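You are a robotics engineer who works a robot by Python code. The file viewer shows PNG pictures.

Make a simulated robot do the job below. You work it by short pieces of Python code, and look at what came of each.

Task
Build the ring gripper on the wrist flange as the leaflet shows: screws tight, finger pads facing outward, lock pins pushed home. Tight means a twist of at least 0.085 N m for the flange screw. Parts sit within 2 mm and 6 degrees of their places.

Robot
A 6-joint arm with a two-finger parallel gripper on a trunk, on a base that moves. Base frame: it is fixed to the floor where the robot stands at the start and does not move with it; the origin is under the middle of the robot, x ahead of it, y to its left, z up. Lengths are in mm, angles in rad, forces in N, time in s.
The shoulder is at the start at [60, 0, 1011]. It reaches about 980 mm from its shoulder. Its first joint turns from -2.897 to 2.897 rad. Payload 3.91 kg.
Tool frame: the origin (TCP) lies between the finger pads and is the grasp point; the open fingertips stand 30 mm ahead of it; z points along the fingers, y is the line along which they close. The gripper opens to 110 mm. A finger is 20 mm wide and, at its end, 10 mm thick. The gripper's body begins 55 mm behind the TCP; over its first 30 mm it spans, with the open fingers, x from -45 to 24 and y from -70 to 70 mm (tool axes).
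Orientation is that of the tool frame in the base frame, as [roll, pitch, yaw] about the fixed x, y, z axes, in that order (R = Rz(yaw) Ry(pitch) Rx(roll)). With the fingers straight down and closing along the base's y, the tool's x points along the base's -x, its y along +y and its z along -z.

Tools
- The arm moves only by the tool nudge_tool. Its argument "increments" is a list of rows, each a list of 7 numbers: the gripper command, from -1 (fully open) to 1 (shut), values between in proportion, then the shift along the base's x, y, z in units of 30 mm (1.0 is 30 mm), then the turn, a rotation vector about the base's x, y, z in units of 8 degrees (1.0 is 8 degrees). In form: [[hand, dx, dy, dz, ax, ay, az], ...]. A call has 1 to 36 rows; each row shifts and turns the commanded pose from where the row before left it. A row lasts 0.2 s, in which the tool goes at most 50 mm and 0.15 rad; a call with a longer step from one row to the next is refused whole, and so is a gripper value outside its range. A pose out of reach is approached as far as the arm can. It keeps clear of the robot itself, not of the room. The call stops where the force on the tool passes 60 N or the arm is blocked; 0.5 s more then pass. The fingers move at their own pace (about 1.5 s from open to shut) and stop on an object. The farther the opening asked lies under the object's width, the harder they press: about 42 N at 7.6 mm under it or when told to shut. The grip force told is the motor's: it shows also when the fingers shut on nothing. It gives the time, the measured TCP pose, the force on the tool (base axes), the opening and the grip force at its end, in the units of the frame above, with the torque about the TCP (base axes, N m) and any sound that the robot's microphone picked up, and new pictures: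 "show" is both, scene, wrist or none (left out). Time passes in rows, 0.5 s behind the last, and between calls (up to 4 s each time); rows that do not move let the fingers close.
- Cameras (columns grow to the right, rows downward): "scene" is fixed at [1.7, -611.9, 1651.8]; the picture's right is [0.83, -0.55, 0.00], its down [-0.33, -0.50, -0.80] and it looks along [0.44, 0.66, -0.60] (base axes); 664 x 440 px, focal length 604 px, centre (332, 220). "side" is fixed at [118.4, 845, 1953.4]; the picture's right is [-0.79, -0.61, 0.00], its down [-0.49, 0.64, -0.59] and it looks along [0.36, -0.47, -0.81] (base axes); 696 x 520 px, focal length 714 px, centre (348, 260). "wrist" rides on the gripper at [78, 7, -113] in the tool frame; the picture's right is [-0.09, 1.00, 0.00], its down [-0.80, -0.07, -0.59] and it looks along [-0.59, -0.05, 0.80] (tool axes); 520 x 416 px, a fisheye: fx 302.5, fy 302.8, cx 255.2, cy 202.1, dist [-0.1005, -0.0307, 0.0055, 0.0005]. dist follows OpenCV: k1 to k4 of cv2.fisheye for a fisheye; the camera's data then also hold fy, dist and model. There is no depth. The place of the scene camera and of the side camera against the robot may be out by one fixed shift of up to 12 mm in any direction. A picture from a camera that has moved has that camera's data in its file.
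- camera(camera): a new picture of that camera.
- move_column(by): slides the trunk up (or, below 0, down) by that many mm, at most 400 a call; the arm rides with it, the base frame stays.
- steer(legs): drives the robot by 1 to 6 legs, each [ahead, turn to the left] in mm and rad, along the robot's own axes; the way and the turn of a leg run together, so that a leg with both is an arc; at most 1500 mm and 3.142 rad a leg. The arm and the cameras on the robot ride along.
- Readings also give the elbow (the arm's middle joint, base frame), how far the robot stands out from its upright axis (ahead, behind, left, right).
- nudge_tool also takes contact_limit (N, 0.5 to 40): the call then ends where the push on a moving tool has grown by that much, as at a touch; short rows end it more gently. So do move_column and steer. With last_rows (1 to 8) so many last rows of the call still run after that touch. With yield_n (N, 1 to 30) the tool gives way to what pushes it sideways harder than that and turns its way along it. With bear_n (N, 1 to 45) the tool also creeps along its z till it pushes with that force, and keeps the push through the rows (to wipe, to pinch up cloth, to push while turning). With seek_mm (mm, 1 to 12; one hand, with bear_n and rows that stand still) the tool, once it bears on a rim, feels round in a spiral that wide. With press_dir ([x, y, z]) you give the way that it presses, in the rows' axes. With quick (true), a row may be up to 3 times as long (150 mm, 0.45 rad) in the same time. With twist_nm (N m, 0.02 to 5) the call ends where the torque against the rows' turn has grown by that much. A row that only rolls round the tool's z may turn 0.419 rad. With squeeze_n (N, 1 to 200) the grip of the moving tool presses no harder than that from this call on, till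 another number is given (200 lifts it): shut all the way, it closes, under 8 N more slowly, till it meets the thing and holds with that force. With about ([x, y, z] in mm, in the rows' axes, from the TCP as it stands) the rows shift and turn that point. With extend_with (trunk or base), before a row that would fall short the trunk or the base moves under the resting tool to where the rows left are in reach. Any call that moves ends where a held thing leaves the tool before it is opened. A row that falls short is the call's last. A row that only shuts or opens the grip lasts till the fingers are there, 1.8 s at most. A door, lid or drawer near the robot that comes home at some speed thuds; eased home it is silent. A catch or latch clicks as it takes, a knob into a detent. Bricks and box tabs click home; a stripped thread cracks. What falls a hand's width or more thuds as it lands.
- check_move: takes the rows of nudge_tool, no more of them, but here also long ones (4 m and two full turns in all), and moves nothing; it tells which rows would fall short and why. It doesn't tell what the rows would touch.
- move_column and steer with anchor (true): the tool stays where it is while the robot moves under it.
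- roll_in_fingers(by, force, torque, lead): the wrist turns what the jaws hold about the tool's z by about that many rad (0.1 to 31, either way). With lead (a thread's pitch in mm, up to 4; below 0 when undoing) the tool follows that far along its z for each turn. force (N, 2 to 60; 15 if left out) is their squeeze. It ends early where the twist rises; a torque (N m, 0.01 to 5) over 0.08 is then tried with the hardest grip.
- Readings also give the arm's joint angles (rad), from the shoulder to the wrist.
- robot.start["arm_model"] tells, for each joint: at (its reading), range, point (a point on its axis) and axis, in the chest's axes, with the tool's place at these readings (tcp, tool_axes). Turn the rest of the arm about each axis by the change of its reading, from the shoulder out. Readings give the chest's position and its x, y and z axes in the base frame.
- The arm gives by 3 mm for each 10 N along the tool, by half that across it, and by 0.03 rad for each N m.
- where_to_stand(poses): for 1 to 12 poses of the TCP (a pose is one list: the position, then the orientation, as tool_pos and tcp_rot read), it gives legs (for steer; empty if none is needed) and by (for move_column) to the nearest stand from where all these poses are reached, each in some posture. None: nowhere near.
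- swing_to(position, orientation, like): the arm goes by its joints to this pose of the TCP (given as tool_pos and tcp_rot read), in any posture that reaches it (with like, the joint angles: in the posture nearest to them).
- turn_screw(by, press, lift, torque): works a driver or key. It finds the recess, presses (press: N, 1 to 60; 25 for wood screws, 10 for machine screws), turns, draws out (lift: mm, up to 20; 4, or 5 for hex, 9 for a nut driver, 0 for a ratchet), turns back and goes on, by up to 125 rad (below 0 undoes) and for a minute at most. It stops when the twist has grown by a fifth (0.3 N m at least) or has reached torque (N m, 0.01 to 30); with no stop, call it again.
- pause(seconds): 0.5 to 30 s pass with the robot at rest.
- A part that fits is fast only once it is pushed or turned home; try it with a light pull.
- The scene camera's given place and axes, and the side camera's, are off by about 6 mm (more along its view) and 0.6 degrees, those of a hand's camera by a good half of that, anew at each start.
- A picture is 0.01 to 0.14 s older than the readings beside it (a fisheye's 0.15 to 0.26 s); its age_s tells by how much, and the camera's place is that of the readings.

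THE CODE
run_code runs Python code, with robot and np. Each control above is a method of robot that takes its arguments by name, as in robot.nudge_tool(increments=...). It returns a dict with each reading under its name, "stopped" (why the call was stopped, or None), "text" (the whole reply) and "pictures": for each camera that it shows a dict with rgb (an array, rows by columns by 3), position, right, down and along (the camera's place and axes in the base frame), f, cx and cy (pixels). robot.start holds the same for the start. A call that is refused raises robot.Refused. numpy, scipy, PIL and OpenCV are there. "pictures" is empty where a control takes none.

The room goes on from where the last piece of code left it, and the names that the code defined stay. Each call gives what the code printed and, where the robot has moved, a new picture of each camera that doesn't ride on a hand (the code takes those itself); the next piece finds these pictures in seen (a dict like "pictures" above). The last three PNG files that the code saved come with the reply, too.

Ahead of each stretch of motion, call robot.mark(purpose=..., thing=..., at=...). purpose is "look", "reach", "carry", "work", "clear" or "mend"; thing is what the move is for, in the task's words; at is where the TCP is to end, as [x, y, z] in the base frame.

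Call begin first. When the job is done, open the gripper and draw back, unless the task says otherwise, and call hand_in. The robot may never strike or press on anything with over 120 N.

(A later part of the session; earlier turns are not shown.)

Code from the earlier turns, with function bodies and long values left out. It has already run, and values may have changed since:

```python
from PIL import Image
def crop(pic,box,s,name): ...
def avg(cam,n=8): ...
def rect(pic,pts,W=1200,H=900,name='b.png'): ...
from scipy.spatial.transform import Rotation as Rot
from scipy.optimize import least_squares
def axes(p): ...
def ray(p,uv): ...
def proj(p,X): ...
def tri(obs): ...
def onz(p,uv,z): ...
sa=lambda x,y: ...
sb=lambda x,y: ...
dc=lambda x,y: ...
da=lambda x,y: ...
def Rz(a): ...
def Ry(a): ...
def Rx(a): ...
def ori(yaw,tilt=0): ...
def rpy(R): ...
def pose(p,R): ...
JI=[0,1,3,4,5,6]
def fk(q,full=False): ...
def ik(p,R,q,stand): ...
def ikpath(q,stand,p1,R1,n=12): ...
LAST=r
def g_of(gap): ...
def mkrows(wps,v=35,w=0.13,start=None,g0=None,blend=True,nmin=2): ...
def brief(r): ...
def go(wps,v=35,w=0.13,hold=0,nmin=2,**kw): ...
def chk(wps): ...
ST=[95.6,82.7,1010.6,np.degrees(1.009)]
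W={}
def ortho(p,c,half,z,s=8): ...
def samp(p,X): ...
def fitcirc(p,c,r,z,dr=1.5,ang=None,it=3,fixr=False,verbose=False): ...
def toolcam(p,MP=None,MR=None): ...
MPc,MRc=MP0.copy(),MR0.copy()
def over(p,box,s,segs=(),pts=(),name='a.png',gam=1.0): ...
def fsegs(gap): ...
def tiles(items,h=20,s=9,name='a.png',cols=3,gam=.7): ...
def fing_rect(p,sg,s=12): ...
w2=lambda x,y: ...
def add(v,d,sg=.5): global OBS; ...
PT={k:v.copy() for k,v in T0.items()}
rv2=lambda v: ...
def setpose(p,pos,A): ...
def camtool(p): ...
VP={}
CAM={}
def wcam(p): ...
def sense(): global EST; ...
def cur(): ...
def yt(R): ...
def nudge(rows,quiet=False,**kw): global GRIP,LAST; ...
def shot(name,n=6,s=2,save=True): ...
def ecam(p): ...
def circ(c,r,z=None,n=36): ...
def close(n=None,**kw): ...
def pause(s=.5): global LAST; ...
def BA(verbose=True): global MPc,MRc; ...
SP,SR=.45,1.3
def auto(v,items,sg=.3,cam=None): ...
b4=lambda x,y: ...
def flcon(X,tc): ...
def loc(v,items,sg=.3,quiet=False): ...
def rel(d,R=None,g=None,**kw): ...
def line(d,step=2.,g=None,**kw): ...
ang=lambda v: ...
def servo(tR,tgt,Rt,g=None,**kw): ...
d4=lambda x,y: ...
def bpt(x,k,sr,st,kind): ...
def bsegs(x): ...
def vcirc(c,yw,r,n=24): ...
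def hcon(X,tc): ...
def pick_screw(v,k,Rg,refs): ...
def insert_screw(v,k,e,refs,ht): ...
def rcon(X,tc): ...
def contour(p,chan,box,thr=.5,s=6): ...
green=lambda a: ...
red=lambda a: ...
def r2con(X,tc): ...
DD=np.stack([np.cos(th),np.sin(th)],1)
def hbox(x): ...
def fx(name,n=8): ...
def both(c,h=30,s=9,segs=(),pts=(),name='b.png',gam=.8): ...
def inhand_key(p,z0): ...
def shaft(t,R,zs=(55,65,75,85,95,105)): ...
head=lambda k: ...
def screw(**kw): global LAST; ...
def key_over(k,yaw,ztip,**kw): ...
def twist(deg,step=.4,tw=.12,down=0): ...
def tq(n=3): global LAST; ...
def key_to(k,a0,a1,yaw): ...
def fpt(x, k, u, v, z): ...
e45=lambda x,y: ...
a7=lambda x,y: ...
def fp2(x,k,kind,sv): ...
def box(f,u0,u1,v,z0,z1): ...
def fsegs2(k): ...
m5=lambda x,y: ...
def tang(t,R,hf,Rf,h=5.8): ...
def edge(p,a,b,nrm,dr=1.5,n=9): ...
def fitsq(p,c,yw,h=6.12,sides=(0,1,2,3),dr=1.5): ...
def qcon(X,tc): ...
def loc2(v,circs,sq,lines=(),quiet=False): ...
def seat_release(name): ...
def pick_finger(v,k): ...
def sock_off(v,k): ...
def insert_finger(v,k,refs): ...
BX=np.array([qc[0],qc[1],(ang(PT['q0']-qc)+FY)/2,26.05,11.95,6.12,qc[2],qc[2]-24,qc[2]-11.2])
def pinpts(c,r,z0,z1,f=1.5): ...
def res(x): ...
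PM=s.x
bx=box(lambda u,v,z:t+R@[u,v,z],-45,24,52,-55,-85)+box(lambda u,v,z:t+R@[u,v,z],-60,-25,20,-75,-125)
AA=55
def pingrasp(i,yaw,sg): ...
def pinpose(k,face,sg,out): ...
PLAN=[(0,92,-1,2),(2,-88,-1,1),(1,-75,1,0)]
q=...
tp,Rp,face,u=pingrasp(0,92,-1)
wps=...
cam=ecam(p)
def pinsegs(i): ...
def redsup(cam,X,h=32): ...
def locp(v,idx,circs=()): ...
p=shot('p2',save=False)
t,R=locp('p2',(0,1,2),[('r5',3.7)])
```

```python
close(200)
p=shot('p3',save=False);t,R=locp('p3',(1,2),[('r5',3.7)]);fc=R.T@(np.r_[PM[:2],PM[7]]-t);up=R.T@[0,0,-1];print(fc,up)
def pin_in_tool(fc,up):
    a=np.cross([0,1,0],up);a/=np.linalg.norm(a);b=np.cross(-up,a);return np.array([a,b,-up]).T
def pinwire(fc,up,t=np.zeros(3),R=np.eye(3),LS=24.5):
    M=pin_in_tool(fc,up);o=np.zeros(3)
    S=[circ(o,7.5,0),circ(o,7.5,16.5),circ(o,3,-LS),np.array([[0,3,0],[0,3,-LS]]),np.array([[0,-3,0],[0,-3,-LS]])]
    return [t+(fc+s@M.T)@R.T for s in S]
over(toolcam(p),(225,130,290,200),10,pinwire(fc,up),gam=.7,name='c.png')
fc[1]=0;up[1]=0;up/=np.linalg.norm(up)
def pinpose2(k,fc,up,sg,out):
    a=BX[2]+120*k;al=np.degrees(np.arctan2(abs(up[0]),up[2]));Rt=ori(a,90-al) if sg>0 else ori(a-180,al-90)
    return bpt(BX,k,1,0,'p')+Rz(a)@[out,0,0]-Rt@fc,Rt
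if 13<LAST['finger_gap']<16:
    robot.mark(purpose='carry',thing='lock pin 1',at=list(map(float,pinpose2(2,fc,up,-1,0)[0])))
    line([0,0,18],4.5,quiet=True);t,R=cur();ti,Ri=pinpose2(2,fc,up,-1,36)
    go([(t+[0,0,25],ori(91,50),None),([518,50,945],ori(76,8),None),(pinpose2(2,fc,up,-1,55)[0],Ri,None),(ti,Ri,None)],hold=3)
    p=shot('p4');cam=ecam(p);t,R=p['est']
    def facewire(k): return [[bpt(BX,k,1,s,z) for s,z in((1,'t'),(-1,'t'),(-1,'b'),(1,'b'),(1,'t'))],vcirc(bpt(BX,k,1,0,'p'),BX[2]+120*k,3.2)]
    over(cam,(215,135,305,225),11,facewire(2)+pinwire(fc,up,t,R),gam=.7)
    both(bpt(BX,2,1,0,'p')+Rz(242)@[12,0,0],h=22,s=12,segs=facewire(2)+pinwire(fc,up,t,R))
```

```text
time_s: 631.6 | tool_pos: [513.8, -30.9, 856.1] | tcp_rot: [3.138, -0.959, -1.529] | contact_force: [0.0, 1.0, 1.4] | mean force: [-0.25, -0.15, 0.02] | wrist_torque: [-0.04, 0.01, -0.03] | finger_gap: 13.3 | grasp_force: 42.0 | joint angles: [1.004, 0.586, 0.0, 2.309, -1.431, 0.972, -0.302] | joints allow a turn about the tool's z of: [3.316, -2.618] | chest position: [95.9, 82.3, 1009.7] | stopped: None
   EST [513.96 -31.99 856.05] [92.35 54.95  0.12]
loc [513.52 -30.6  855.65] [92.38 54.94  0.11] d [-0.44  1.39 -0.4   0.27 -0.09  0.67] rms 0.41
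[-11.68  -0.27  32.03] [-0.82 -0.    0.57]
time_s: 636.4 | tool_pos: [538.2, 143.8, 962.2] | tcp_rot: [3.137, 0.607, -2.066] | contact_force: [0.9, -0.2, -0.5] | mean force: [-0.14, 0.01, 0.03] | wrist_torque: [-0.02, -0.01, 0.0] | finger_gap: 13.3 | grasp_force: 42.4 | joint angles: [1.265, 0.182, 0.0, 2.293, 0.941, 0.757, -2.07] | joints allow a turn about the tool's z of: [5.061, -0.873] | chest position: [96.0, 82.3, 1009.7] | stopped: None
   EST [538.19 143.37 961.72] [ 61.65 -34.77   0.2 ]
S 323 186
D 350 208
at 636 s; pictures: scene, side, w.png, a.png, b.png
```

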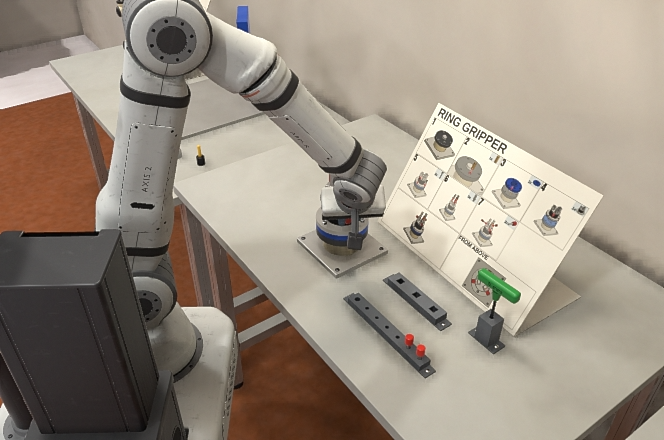

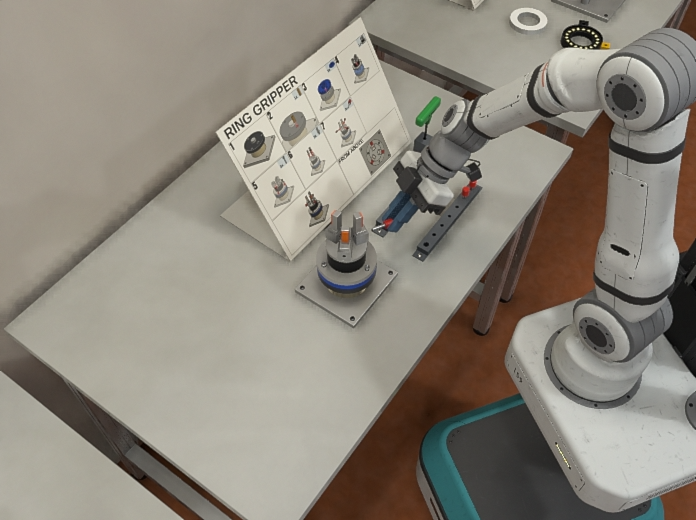

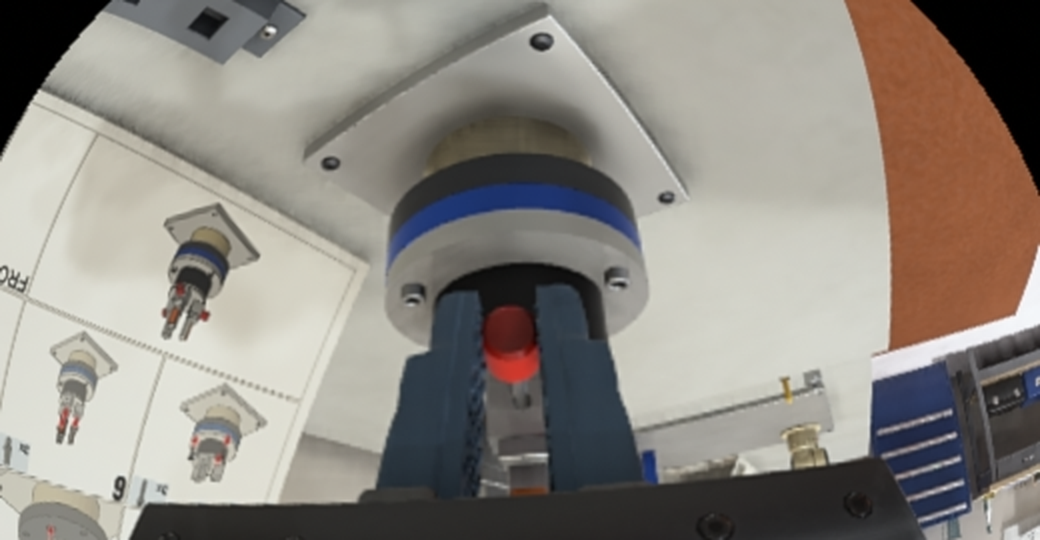

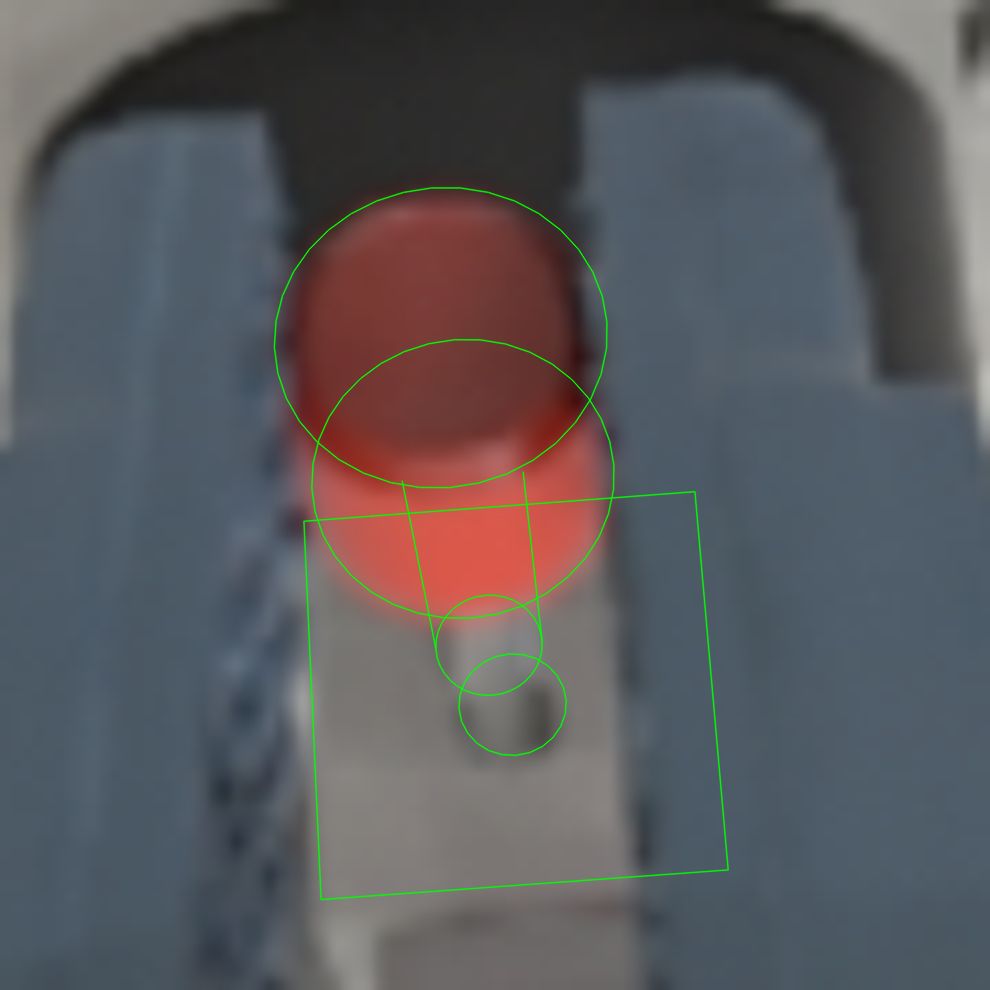

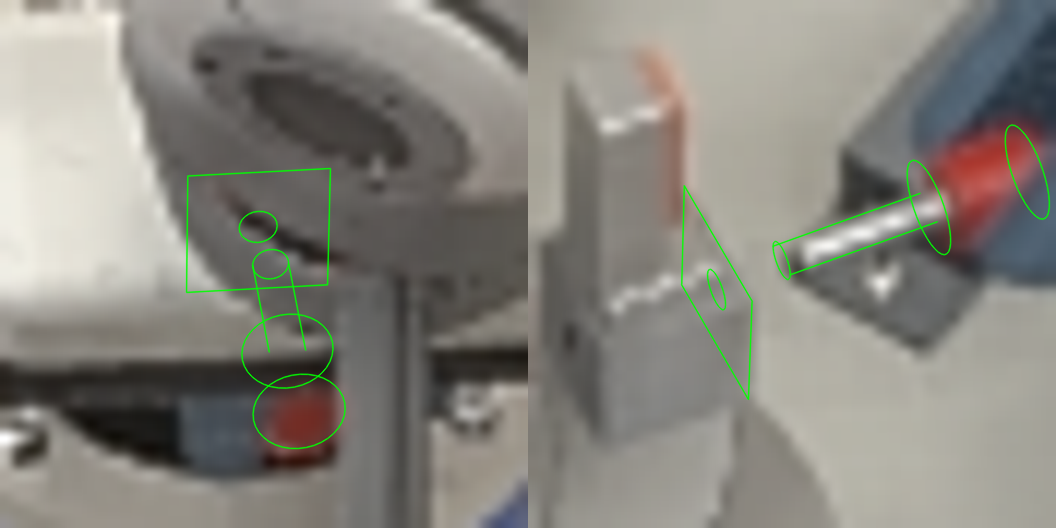

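```python
fc=np.array([-12.1,0,31.0])
for k in 'ABC': PT['t'+k]=np.r_[PT['f'+k][:2],PT['fO'][2]+28]
G2=[('pl1',4.6),('pl2',4.6),('pl3',4.6)]
t,R=loc2('p4',G2,())
def fitvc(p,c,yw,r,ang,dr=1.2,fixr=False):
    """circle in an upright plane whose normal points along yaw yw; ang 0 = ccw tangent, 90 = up"""
    M=np.array([Rz(yw)@[0,1,0],[0,0,1],Rz(yw)@[1,0,0]]).T
    q=setpose(p,M.T@(p['position']-c),M.T@axes(p));X,rr,e=fitcirc(q,[0,0],r,0,dr=dr,ang=ang,fixr=fixr);return c+M@X,X[:2],rr,e
hc_=bpt(BX,2,1,0,'p');print(hc_)
print(fitvc(CAM['p4'],hc_,BX[2]+240,3.3,np.r_[-20:200:6]))
cam=CAM['p4'];zf=PT['fO'][2]
for nm,z in(('flange top',zf),('adapter top',zf+12),('body flange top',zf+22)):
    print(nm,[np.round(edge(cam,np.r_[PT['fO'][:2],z]+Rz(a-2)@[56,0,0],np.r_[PT['fO'][:2],z]+Rz(a+2)@[56,0,0],[0,0,1],dr=2.5),2) for a in(215,242,270)])
over(cam,(215,135,305,255),8,facewire(2)+pinwire(fc,up,t,R),gam=.7)
a=np.asarray(W['p4']['rgb'],float)[180:215,242:277].mean(2);a=np.clip((a-40)/(115-40),0,1)*255
Image.fromarray(a.astype(np.uint8)).resize((700,700),Image.BICUBIC).save('b.png')
over(cam,(180,60,340,180),6,[circ(PT['t'+k],5) for k in'BC']+[circ(PT['fO'],56,zf+d,90) for d in(0,12,22)],gam=.7,name='c.png');
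```

```text
loc [537.73 143.08 961.15] [ 61.62 -34.73   0.21] d [-0.46 -0.29 -0.57 -0.5   0.43 -0.42] res [0.2, 0.1, 0.1]
[567.45 199.74 941.67]
(array([567.76, 199.57, 942.12]), array([0.34, 0.45]), np.float64(3.0139981023066884), np.float64(0.10623962404275468))
flange top [array([0.24, 2.36]), array([0.1 , 3.06]), array([-0.05,  3.14])]
adapter top [array([0.37, 8.59]), array([ 0.24, 10.57]), array([0.15, 6.78])]
body flange top [array([0.27, 2.52]), array([-0.61,  0.4 ]), array([0.17, 1.84])]
at 636 s; pictures: a.png, b.png, c.png
```

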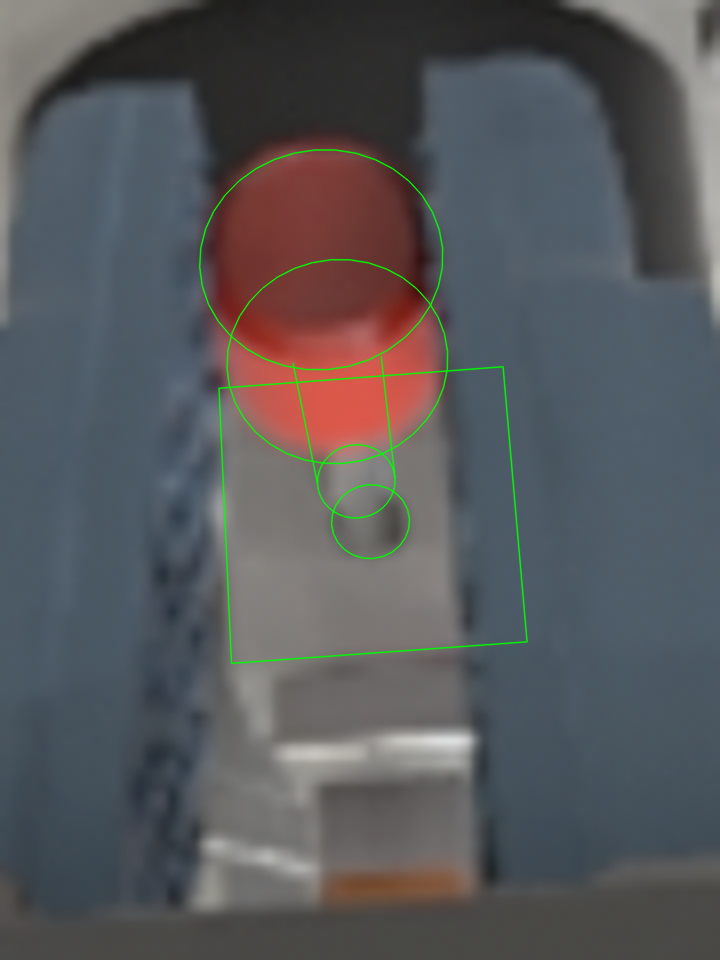

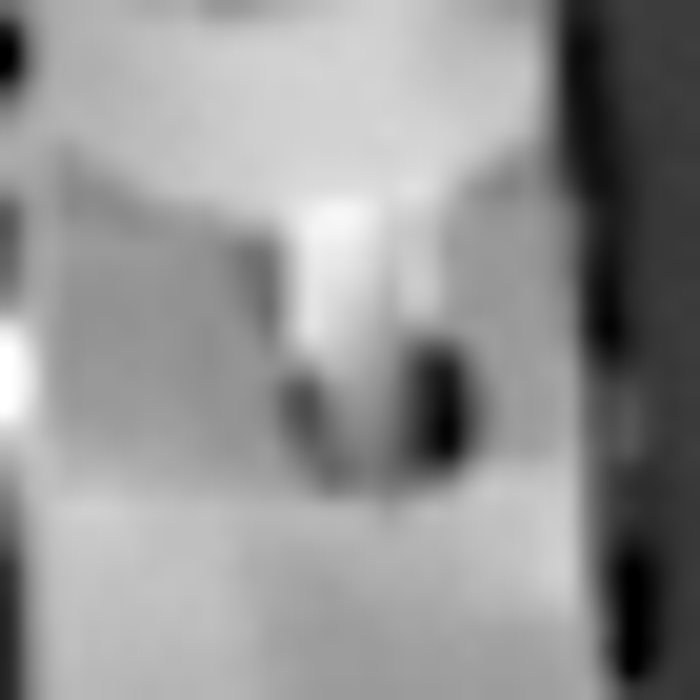

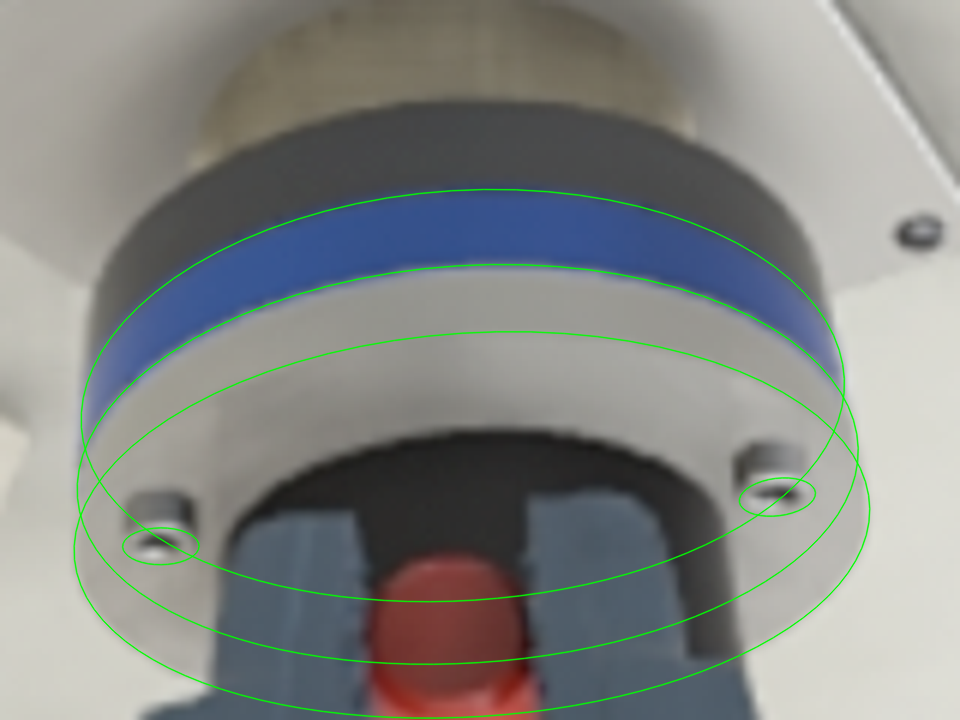

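```python
fc=np.array([-11.7,-.25,31.9]);LS=24.5;BX[8]=941.95
def pin_err(v,k,hole):
    t,R=VP[v];A=Rz(BX[2]+120*k);e=A.T@(hole-(t+R@(fc+up*LS)));d=A.T@(R@up)
    print('hole - tip (out, ccw, up)',e,'pin lean deg (ccw, up)',np.degrees(d[1:]));return e,A
hole=bpt(BX,2,1,0,'p')+Rz(BX[2]+240)@[0,.3,0.05]
e,A=pin_err('p4',2,hole)
rel(A@[e[0]+3.2,.8*e[1],.8*e[2]],v=4,hold=2)
p=shot('p5',save=False);t,R=loc2('p5',G2,());e,A=pin_err('p5',2,hole)
over(CAM['p5'],(230,160,290,225),14,facewire(2)+pinwire(fc,up,t,R),gam=.7);
```

```text
hole - tip (out, ccw, up) [-11.68  -0.55   0.54] pin lean deg (ccw, up) [-0.07 -0.33]
time_s: 637.7 | tool_pos: [541.3, 150.3, 961.6] | tcp_rot: [3.137, 0.605, -2.066] | contact_force: [-0.5, 0.2, -1.1] | mean force: [0.13, 0.49, -0.07] | wrist_torque: [0.0, 0.03, 0.0] | finger_gap: 13.3 | grasp_force: 42.4 | joint angles: [1.248, 0.187, 0.0, 2.288, 0.948, 0.749, -2.058] | joints allow a turn about the tool's z of: [5.061, -0.873] | chest position: [95.9, 82.3, 1009.7] | stopped: None
   EST [541.03 149.32 961.2 ] [ 61.59 -34.72   0.23]
loc [541.52 149.11 960.95] [ 61.61 -34.71   0.2 ] d [ 0.49 -0.21 -0.25 -0.33 -0.25  0.08] res [0.1, 0.2, 0.1]
hole - tip (out, ccw, up) [-4.59 -1.04  0.76] pin lean deg (ccw, up) [-0.06 -0.36]
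at 638 s; pictures: scene, side, a.png
```

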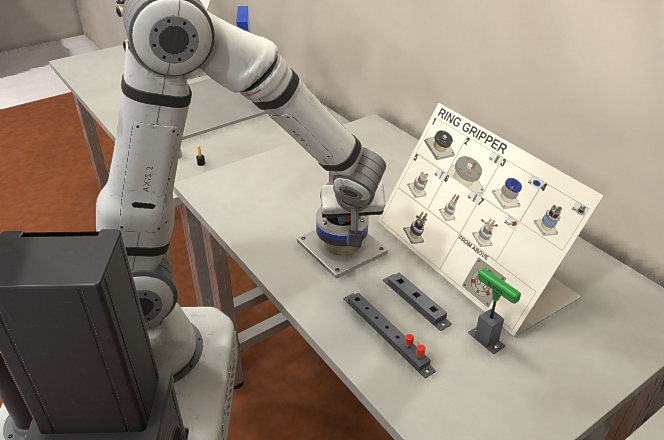

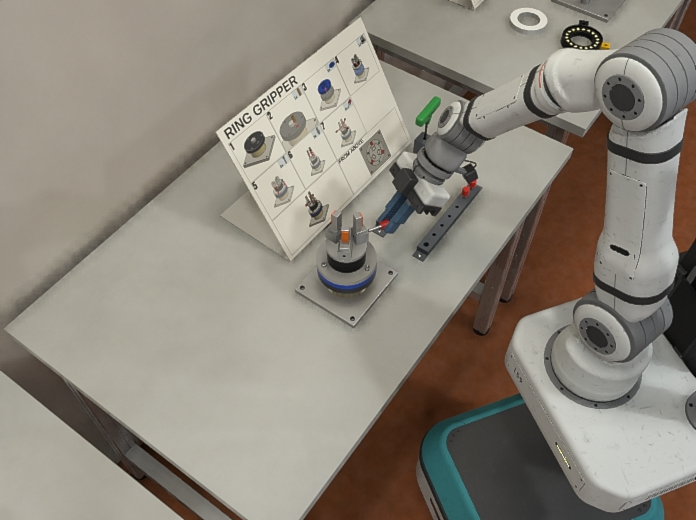

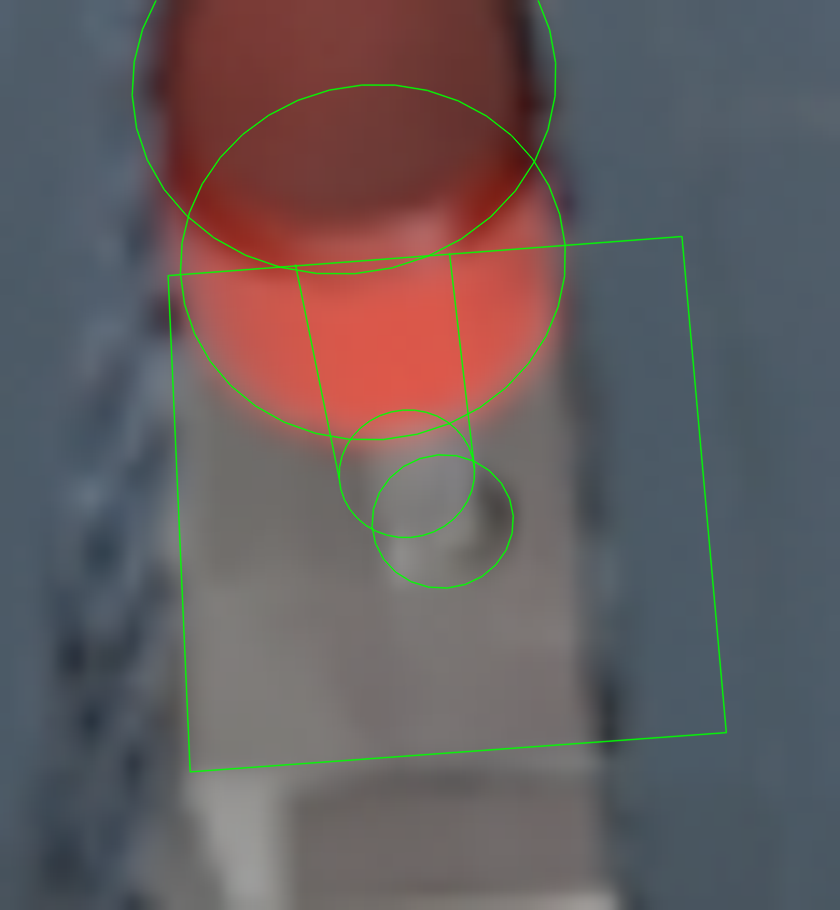

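```python
rel(A@[-2.4,-1.0,.6],v=3,hold=2)
p=shot('p6',save=False);t,R=loc2('p6',G2,());e,A=pin_err('p6',2,hole)
over(CAM['p6'],(230,160,290,225),14,facewire(2)+pinwire(fc,up,t,R),gam=.7)
if np.hypot(*e[1:])<.9:
    line(A@[e[0]-16,0,0],1.5,first=A@[0,.6*e[1],.6*e[2]],contact_limit=5,hold=2)
    p=shot('p7',save=False);t,R=loc2('p7',G2,());e,A=pin_err('p7',2,hole)
    over(CAM['p7'],(225,140,295,225),10,facewire(2)+pinwire(fc,up,t,R),gam=.7,name='b.png')
```

```text
time_s: 638.9 | tool_pos: [542.1, 153.8, 960.4] | tcp_rot: [3.136, 0.605, -2.066] | contact_force: [0.2, 0.8, 0.2] | mean force: [0.09, 0.0, -0.59] | wrist_torque: [-0.04, 0.01, -0.02] | finger_gap: 13.3 | grasp_force: 41.7 | joint angles: [1.237, 0.185, 0.0, 2.29, 0.949, 0.744, -2.051] | joints allow a turn about the tool's z of: [5.061, -0.873] | chest position: [96.0, 82.3, 1009.7] | stopped: None
   EST [541.39 153.18 960.57] [ 61.62 -34.72   0.29]
loc [541.42 152.53 960.69] [ 61.61 -34.71   0.26] d [ 0.03 -0.65  0.12 -0.46 -0.25 -0.58] res [0.1, 0.2, 0.4]
hole - tip (out, ccw, up) [-1.62  0.71  1.03] pin lean deg (ccw, up) [-0.09 -0.36]
at 639 s; pictures: scene, side, a.png
```

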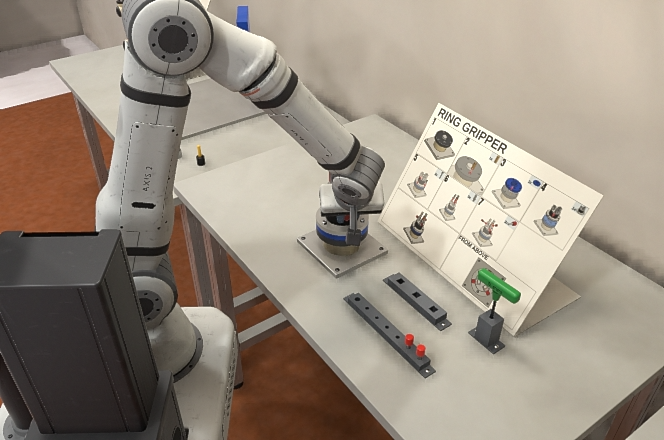

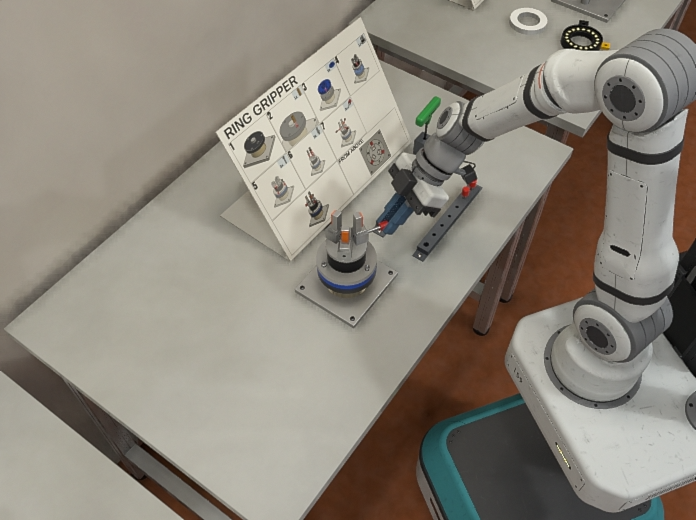

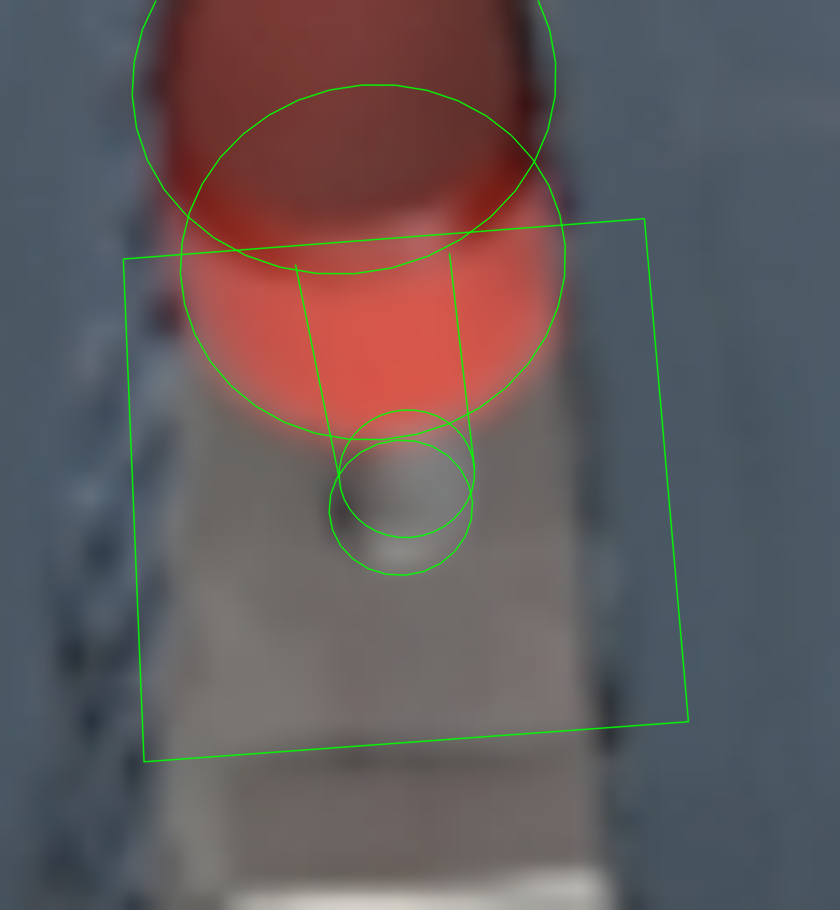

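```python
def push(A,first,dist,step=1.5,lim=5,hold=2):
    n=int(np.ceil(dist/step))
    return nudge([[1]+list(map(float,A@np.array(first)/30))+[0,0,0]]+[[1]+list(map(float,A@[-dist/n,0,0]/30))+[0,0,0]]*n+[[1,0,0,0,0,0,0]]*hold,contact_limit=lim)
push(A,[0,.45,.8],16)
p=shot('p7',save=False);t,R=loc2('p7',G2,());e,A=pin_err('p7',2,hole)
over(CAM['p7'],(225,140,295,225),10,facewire(2)+pinwire(fc,up,t,R),gam=.7,name='b.png');
```

```text
time_s: 641.9 | tool_pos: [550.2, 167.1, 961.7] | tcp_rot: [3.139, 0.607, -2.068] | contact_force: [1.8, -2.5, -3.6] | mean force: [1.0, -1.84, -3.32] | wrist_torque: [-0.15, 0.02, -0.07] | finger_gap: 13.3 | grasp_force: 41.9 | joint angles: [1.197, 0.19, 0.0, 2.279, 0.965, 0.721, -2.026] | joints allow a turn about the tool's z of: [4.887, -0.873] | chest position: [96.2, 82.2, 1009.7] | stopped: None
   EST [549.47 166.83 961.58] [ 61.51 -34.76   0.01]
loc [548.6  166.03 961.39] [ 61.49 -34.73   0.01] d [-0.87 -0.8  -0.19 -0.35  0.29 -0.39] res [0.2, 0.9, 0.2]
hole - tip (out, ccw, up) [13.67  0.49  0.3 ] pin lean deg (ccw, up) [ 0.18 -0.33]
at 642 s; pictures: scene, side, b.png
```

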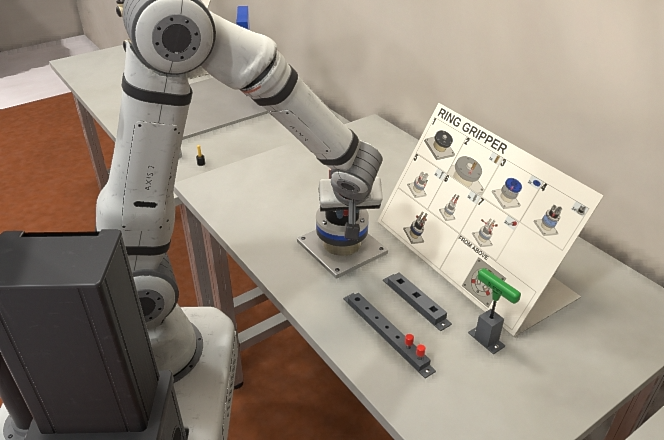

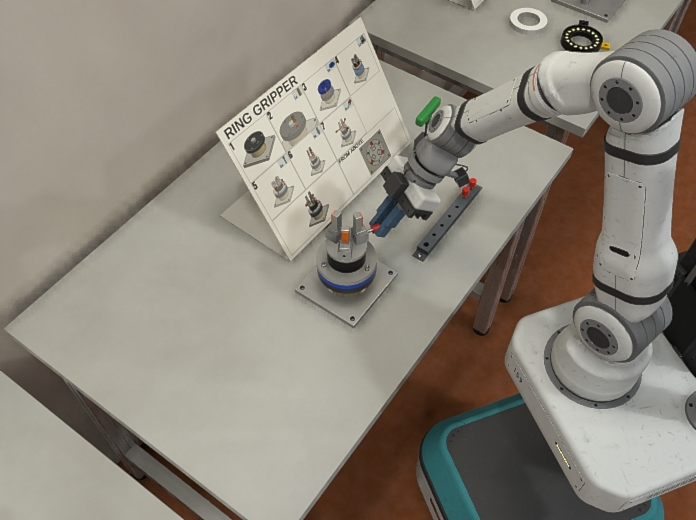

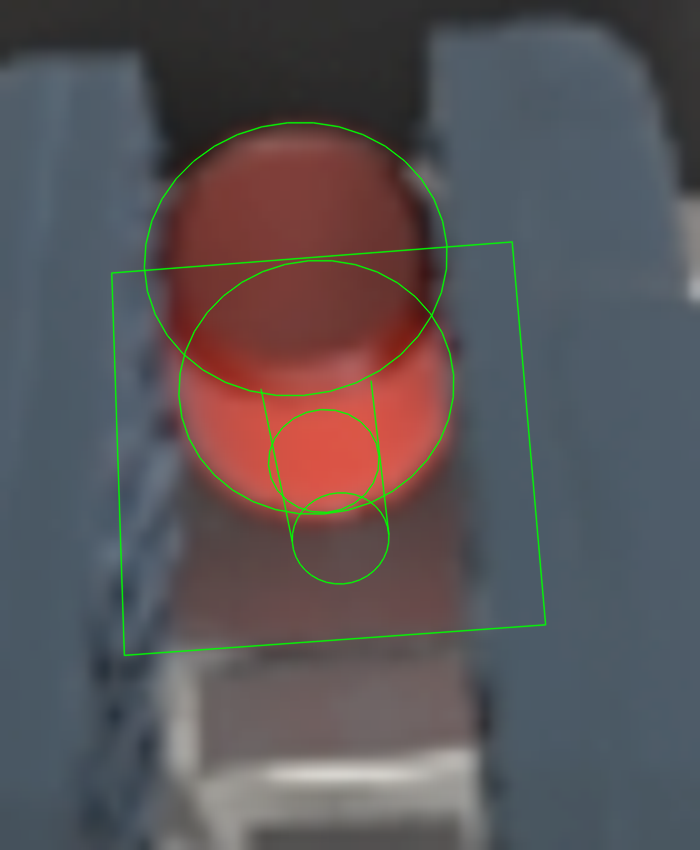

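```python
robot.mark(purpose='work',thing='lock pin 1',at=list(map(float,pinpose2(2,fc,up,-1,0)[0])))
def fA(A): 
    f=A.T@np.array(LAST.get('mean force',LAST['contact_force']));print('force out/ccw/up',f);return f
f=fA(A);push(A,[0,.14*f[1],.18*f[2]],15,step=1.5,lim=25,hold=3);fA(A)
p=shot('p8',save=False);t,R=loc2('p8',G2,());e,A=pin_err('p8',2,hole)
over(CAM['p8'],(225,140,295,225),10,facewire(2)+pinwire(fc,up,t,R),gam=.7,name='a.png')
both(bpt(BX,2,1,0,'p'),h=22,s=12,segs=facewire(2))
```

```text
force out/ccw/up [ 1.15  1.75 -3.32]
time_s: 644.9 | tool_pos: [555.8, 178.0, 961.6] | tcp_rot: [3.139, 0.605, -2.067] | contact_force: [-4.4, -6.7, -0.3] | mean force: [-4.72, -7.29, -0.58] | wrist_torque: [-0.09, 0.08, -0.04] | finger_gap: 13.3 | grasp_force: 41.8 | joint angles: [1.164, 0.201, 0.0, 2.265, 0.97, 0.709, -2.004] | joints allow a turn about the tool's z of: [4.887, -0.873] | chest position: [94.1, 81.5, 1010.8] | stopped: None
   EST [555.09 177.67 960.91] [ 61.66 -34.65   0.05]
force out/ccw/up [ 8.66 -0.7  -0.58]
loc [554.52 177.84 961.18] [ 61.44 -34.64   0.06] d [-0.58  0.17  0.26 -0.08  0.2  -3.68] res [0.2, 1.1, 0.6]
hole - tip (out, ccw, up) [26.84  0.89  0.6 ] pin lean deg (ccw, up) [ 0.2  -0.43]
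S 323 183
D 344 210
at 645 s; pictures: scene, side, a.png, b.png
```

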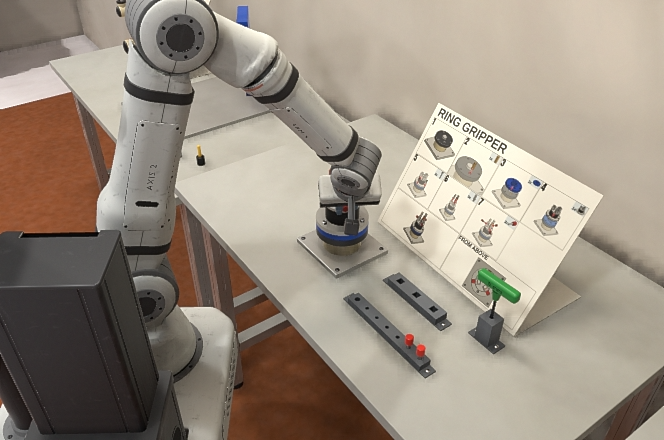

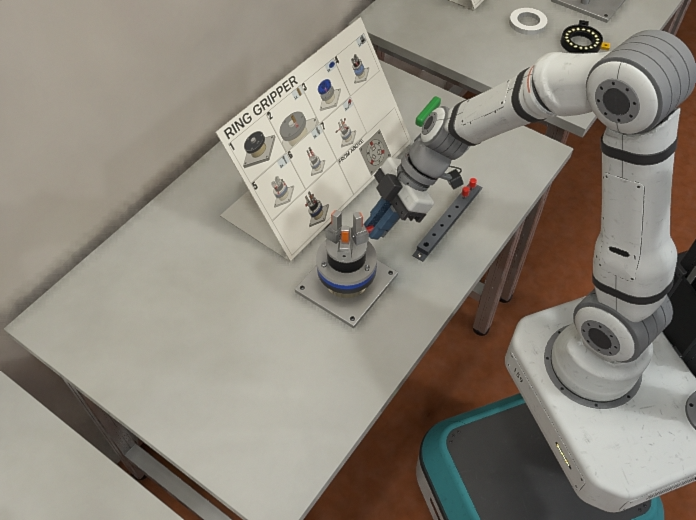

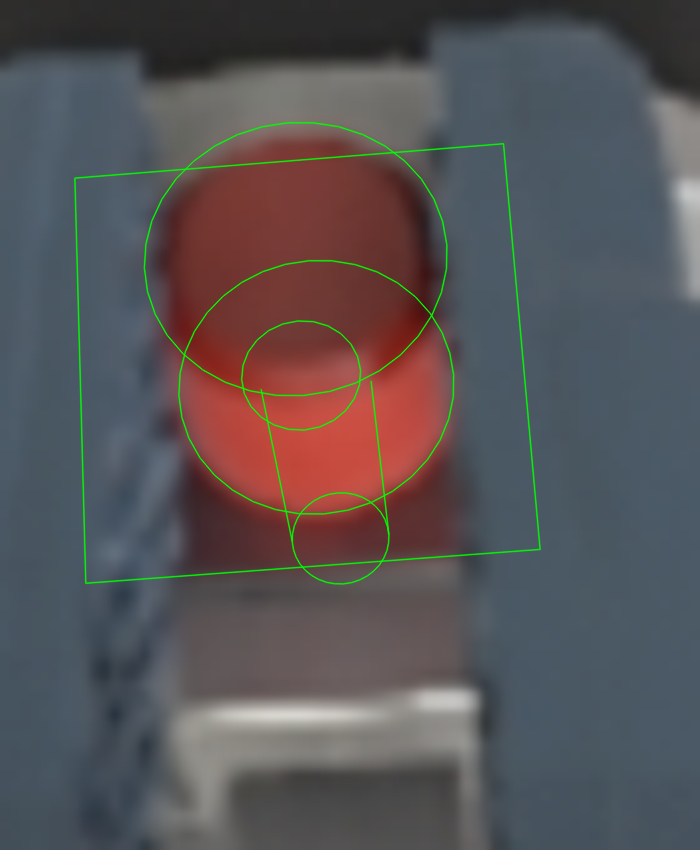

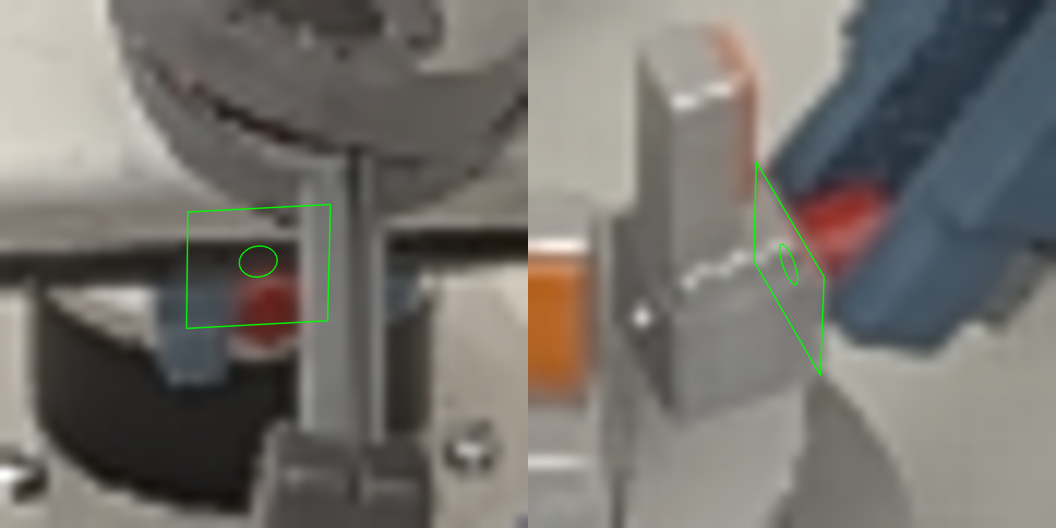

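```python
G2=[('pl1',4.6),('pl3',4.6)]
def state(v,k,refs):
    f=fA(A);p=shot(v,save=False);t,R=loc2(v,refs,());e,_=pin_err(v,k,hole);return f,e
line(A@[2.2,0,0],1.1,hold=3);f,e=state('p9',2,G2)
line(A@[1.0,0,0],1.1,hold=3);f,e=state('p10',2,G2)
both(bpt(BX,2,1,0,'p'),h=22,s=12,segs=facewire(2))
```

```text
time_s: 646.0 | tool_pos: [555.8, 178.0, 961.5] | tcp_rot: [3.138, 0.609, -2.065] | contact_force: [-1.5, -2.8, -0.2] | mean force: [-1.64, -2.61, -0.31] | wrist_torque: [-0.04, 0.04, 0.03] | finger_gap: 13.3 | grasp_force: 42.0 | joint angles: [1.168, 0.201, 0.0, 2.267, 0.976, 0.71, -2.011] | joints allow a turn about the tool's z of: [4.887, -0.873] | chest position: [94.4, 81.9, 1010.8] | stopped: None
   EST [554.71 177.66 961.63] [ 61.62 -34.9    0.12]
force out/ccw/up [ 3.08 -0.21 -0.31]
loc [554.89 177.   961.27] [ 61.59 -34.87   0.1 ] d [ 0.18 -0.66 -0.36 -0.57 -0.08 -0.85] res [0.2, 0.1]
hole - tip (out, ccw, up) [26.36  0.33  0.29] pin lean deg (ccw, up) [ 0.03 -0.19]
time_s: 646.9 | tool_pos: [555.8, 177.9, 961.4] | tcp_rot: [3.139, 0.611, -2.067] | contact_force: [-0.4, 0.4, 0.8] | mean force: [-0.47, -0.42, -0.04] | wrist_torque: [-0.01, 0.02, 0.02] | finger_gap: 13.3 | grasp_force: 42.0 | joint angles: [1.169, 0.201, 0.0, 2.269, 0.979, 0.71, -2.014] | joints allow a turn about the tool's z of: [4.887, -0.873] | chest position: [95.0, 82.1, 1009.8] | stopped: None
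   EST [554.59 177.58 961.23] [ 61.57 -34.99   0.11]
force out/ccw/up [ 0.59 -0.21 -0.04]
loc [554.92 177.04 961.12] [ 61.55 -34.97   0.08] d [ 0.33 -0.54 -0.11 -0.44 -0.25 -0.62] res [0.1, 0.1]
hole - tip (out, ccw, up) [26.45  0.27  0.35] pin lean deg (ccw, up) [ 0.07 -0.09]
S 323 183
D 344 210
at 647 s; pictures: scene, side, b.png
```

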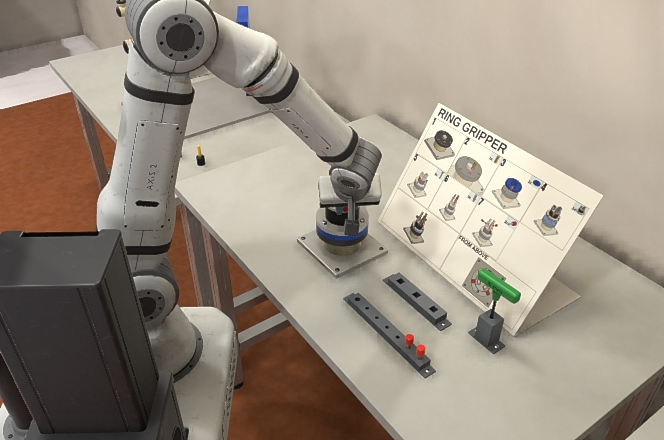

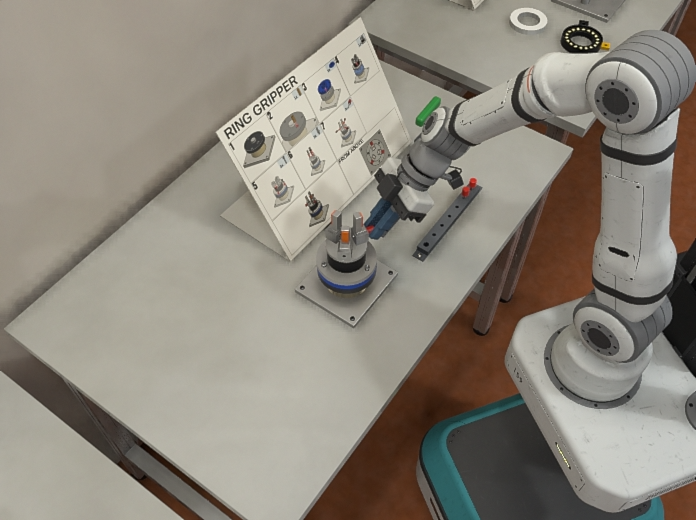

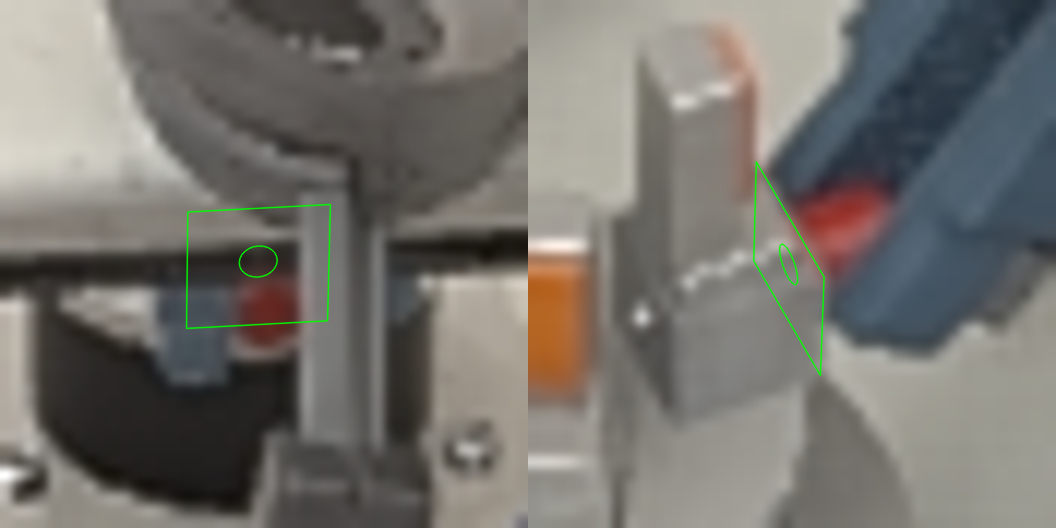

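```python
line(A@[1.8,0,0],1.,hold=3);f,e=state('p11',2,G2)
ims=[over(toolcam(W[v]),(230,145,285,205),9,pinwire(fc,up),gam=.7,name=None) for v in('p5','p11')]
Image.fromarray(np.hstack(ims)).save('a.png')
```

```text
time_s: 648.0 | tool_pos: [554.9, 175.9, 961.2] | tcp_rot: [3.139, 0.611, -2.067] | contact_force: [0.9, -0.1, -0.4] | mean force: [0.33, 0.13, -0.4] | wrist_torque: [0.01, 0.02, -0.02] | finger_gap: 13.3 | grasp_force: 42.2 | joint angles: [1.173, 0.201, 0.0, 2.271, 0.979, 0.712, -2.018] | joints allow a turn about the tool's z of: [4.887, -0.873] | chest position: [95.0, 82.1, 1009.8] | stopped: None
   EST [554.12 175.38 961.08] [ 61.54 -34.93   0.1 ]
force out/ccw/up [-0.27  0.23 -0.4 ]
loc [554.1  175.45 961.11] [ 61.57 -34.93   0.1 ] d [-0.02  0.07  0.04 -0.01 -0.06  0.48] res [0.1, 0.1]
hole - tip (out, ccw, up) [24.64  0.26  0.4 ] pin lean deg (ccw, up) [ 0.04 -0.14]
at 648 s; pictures: scene, side, a.png
```

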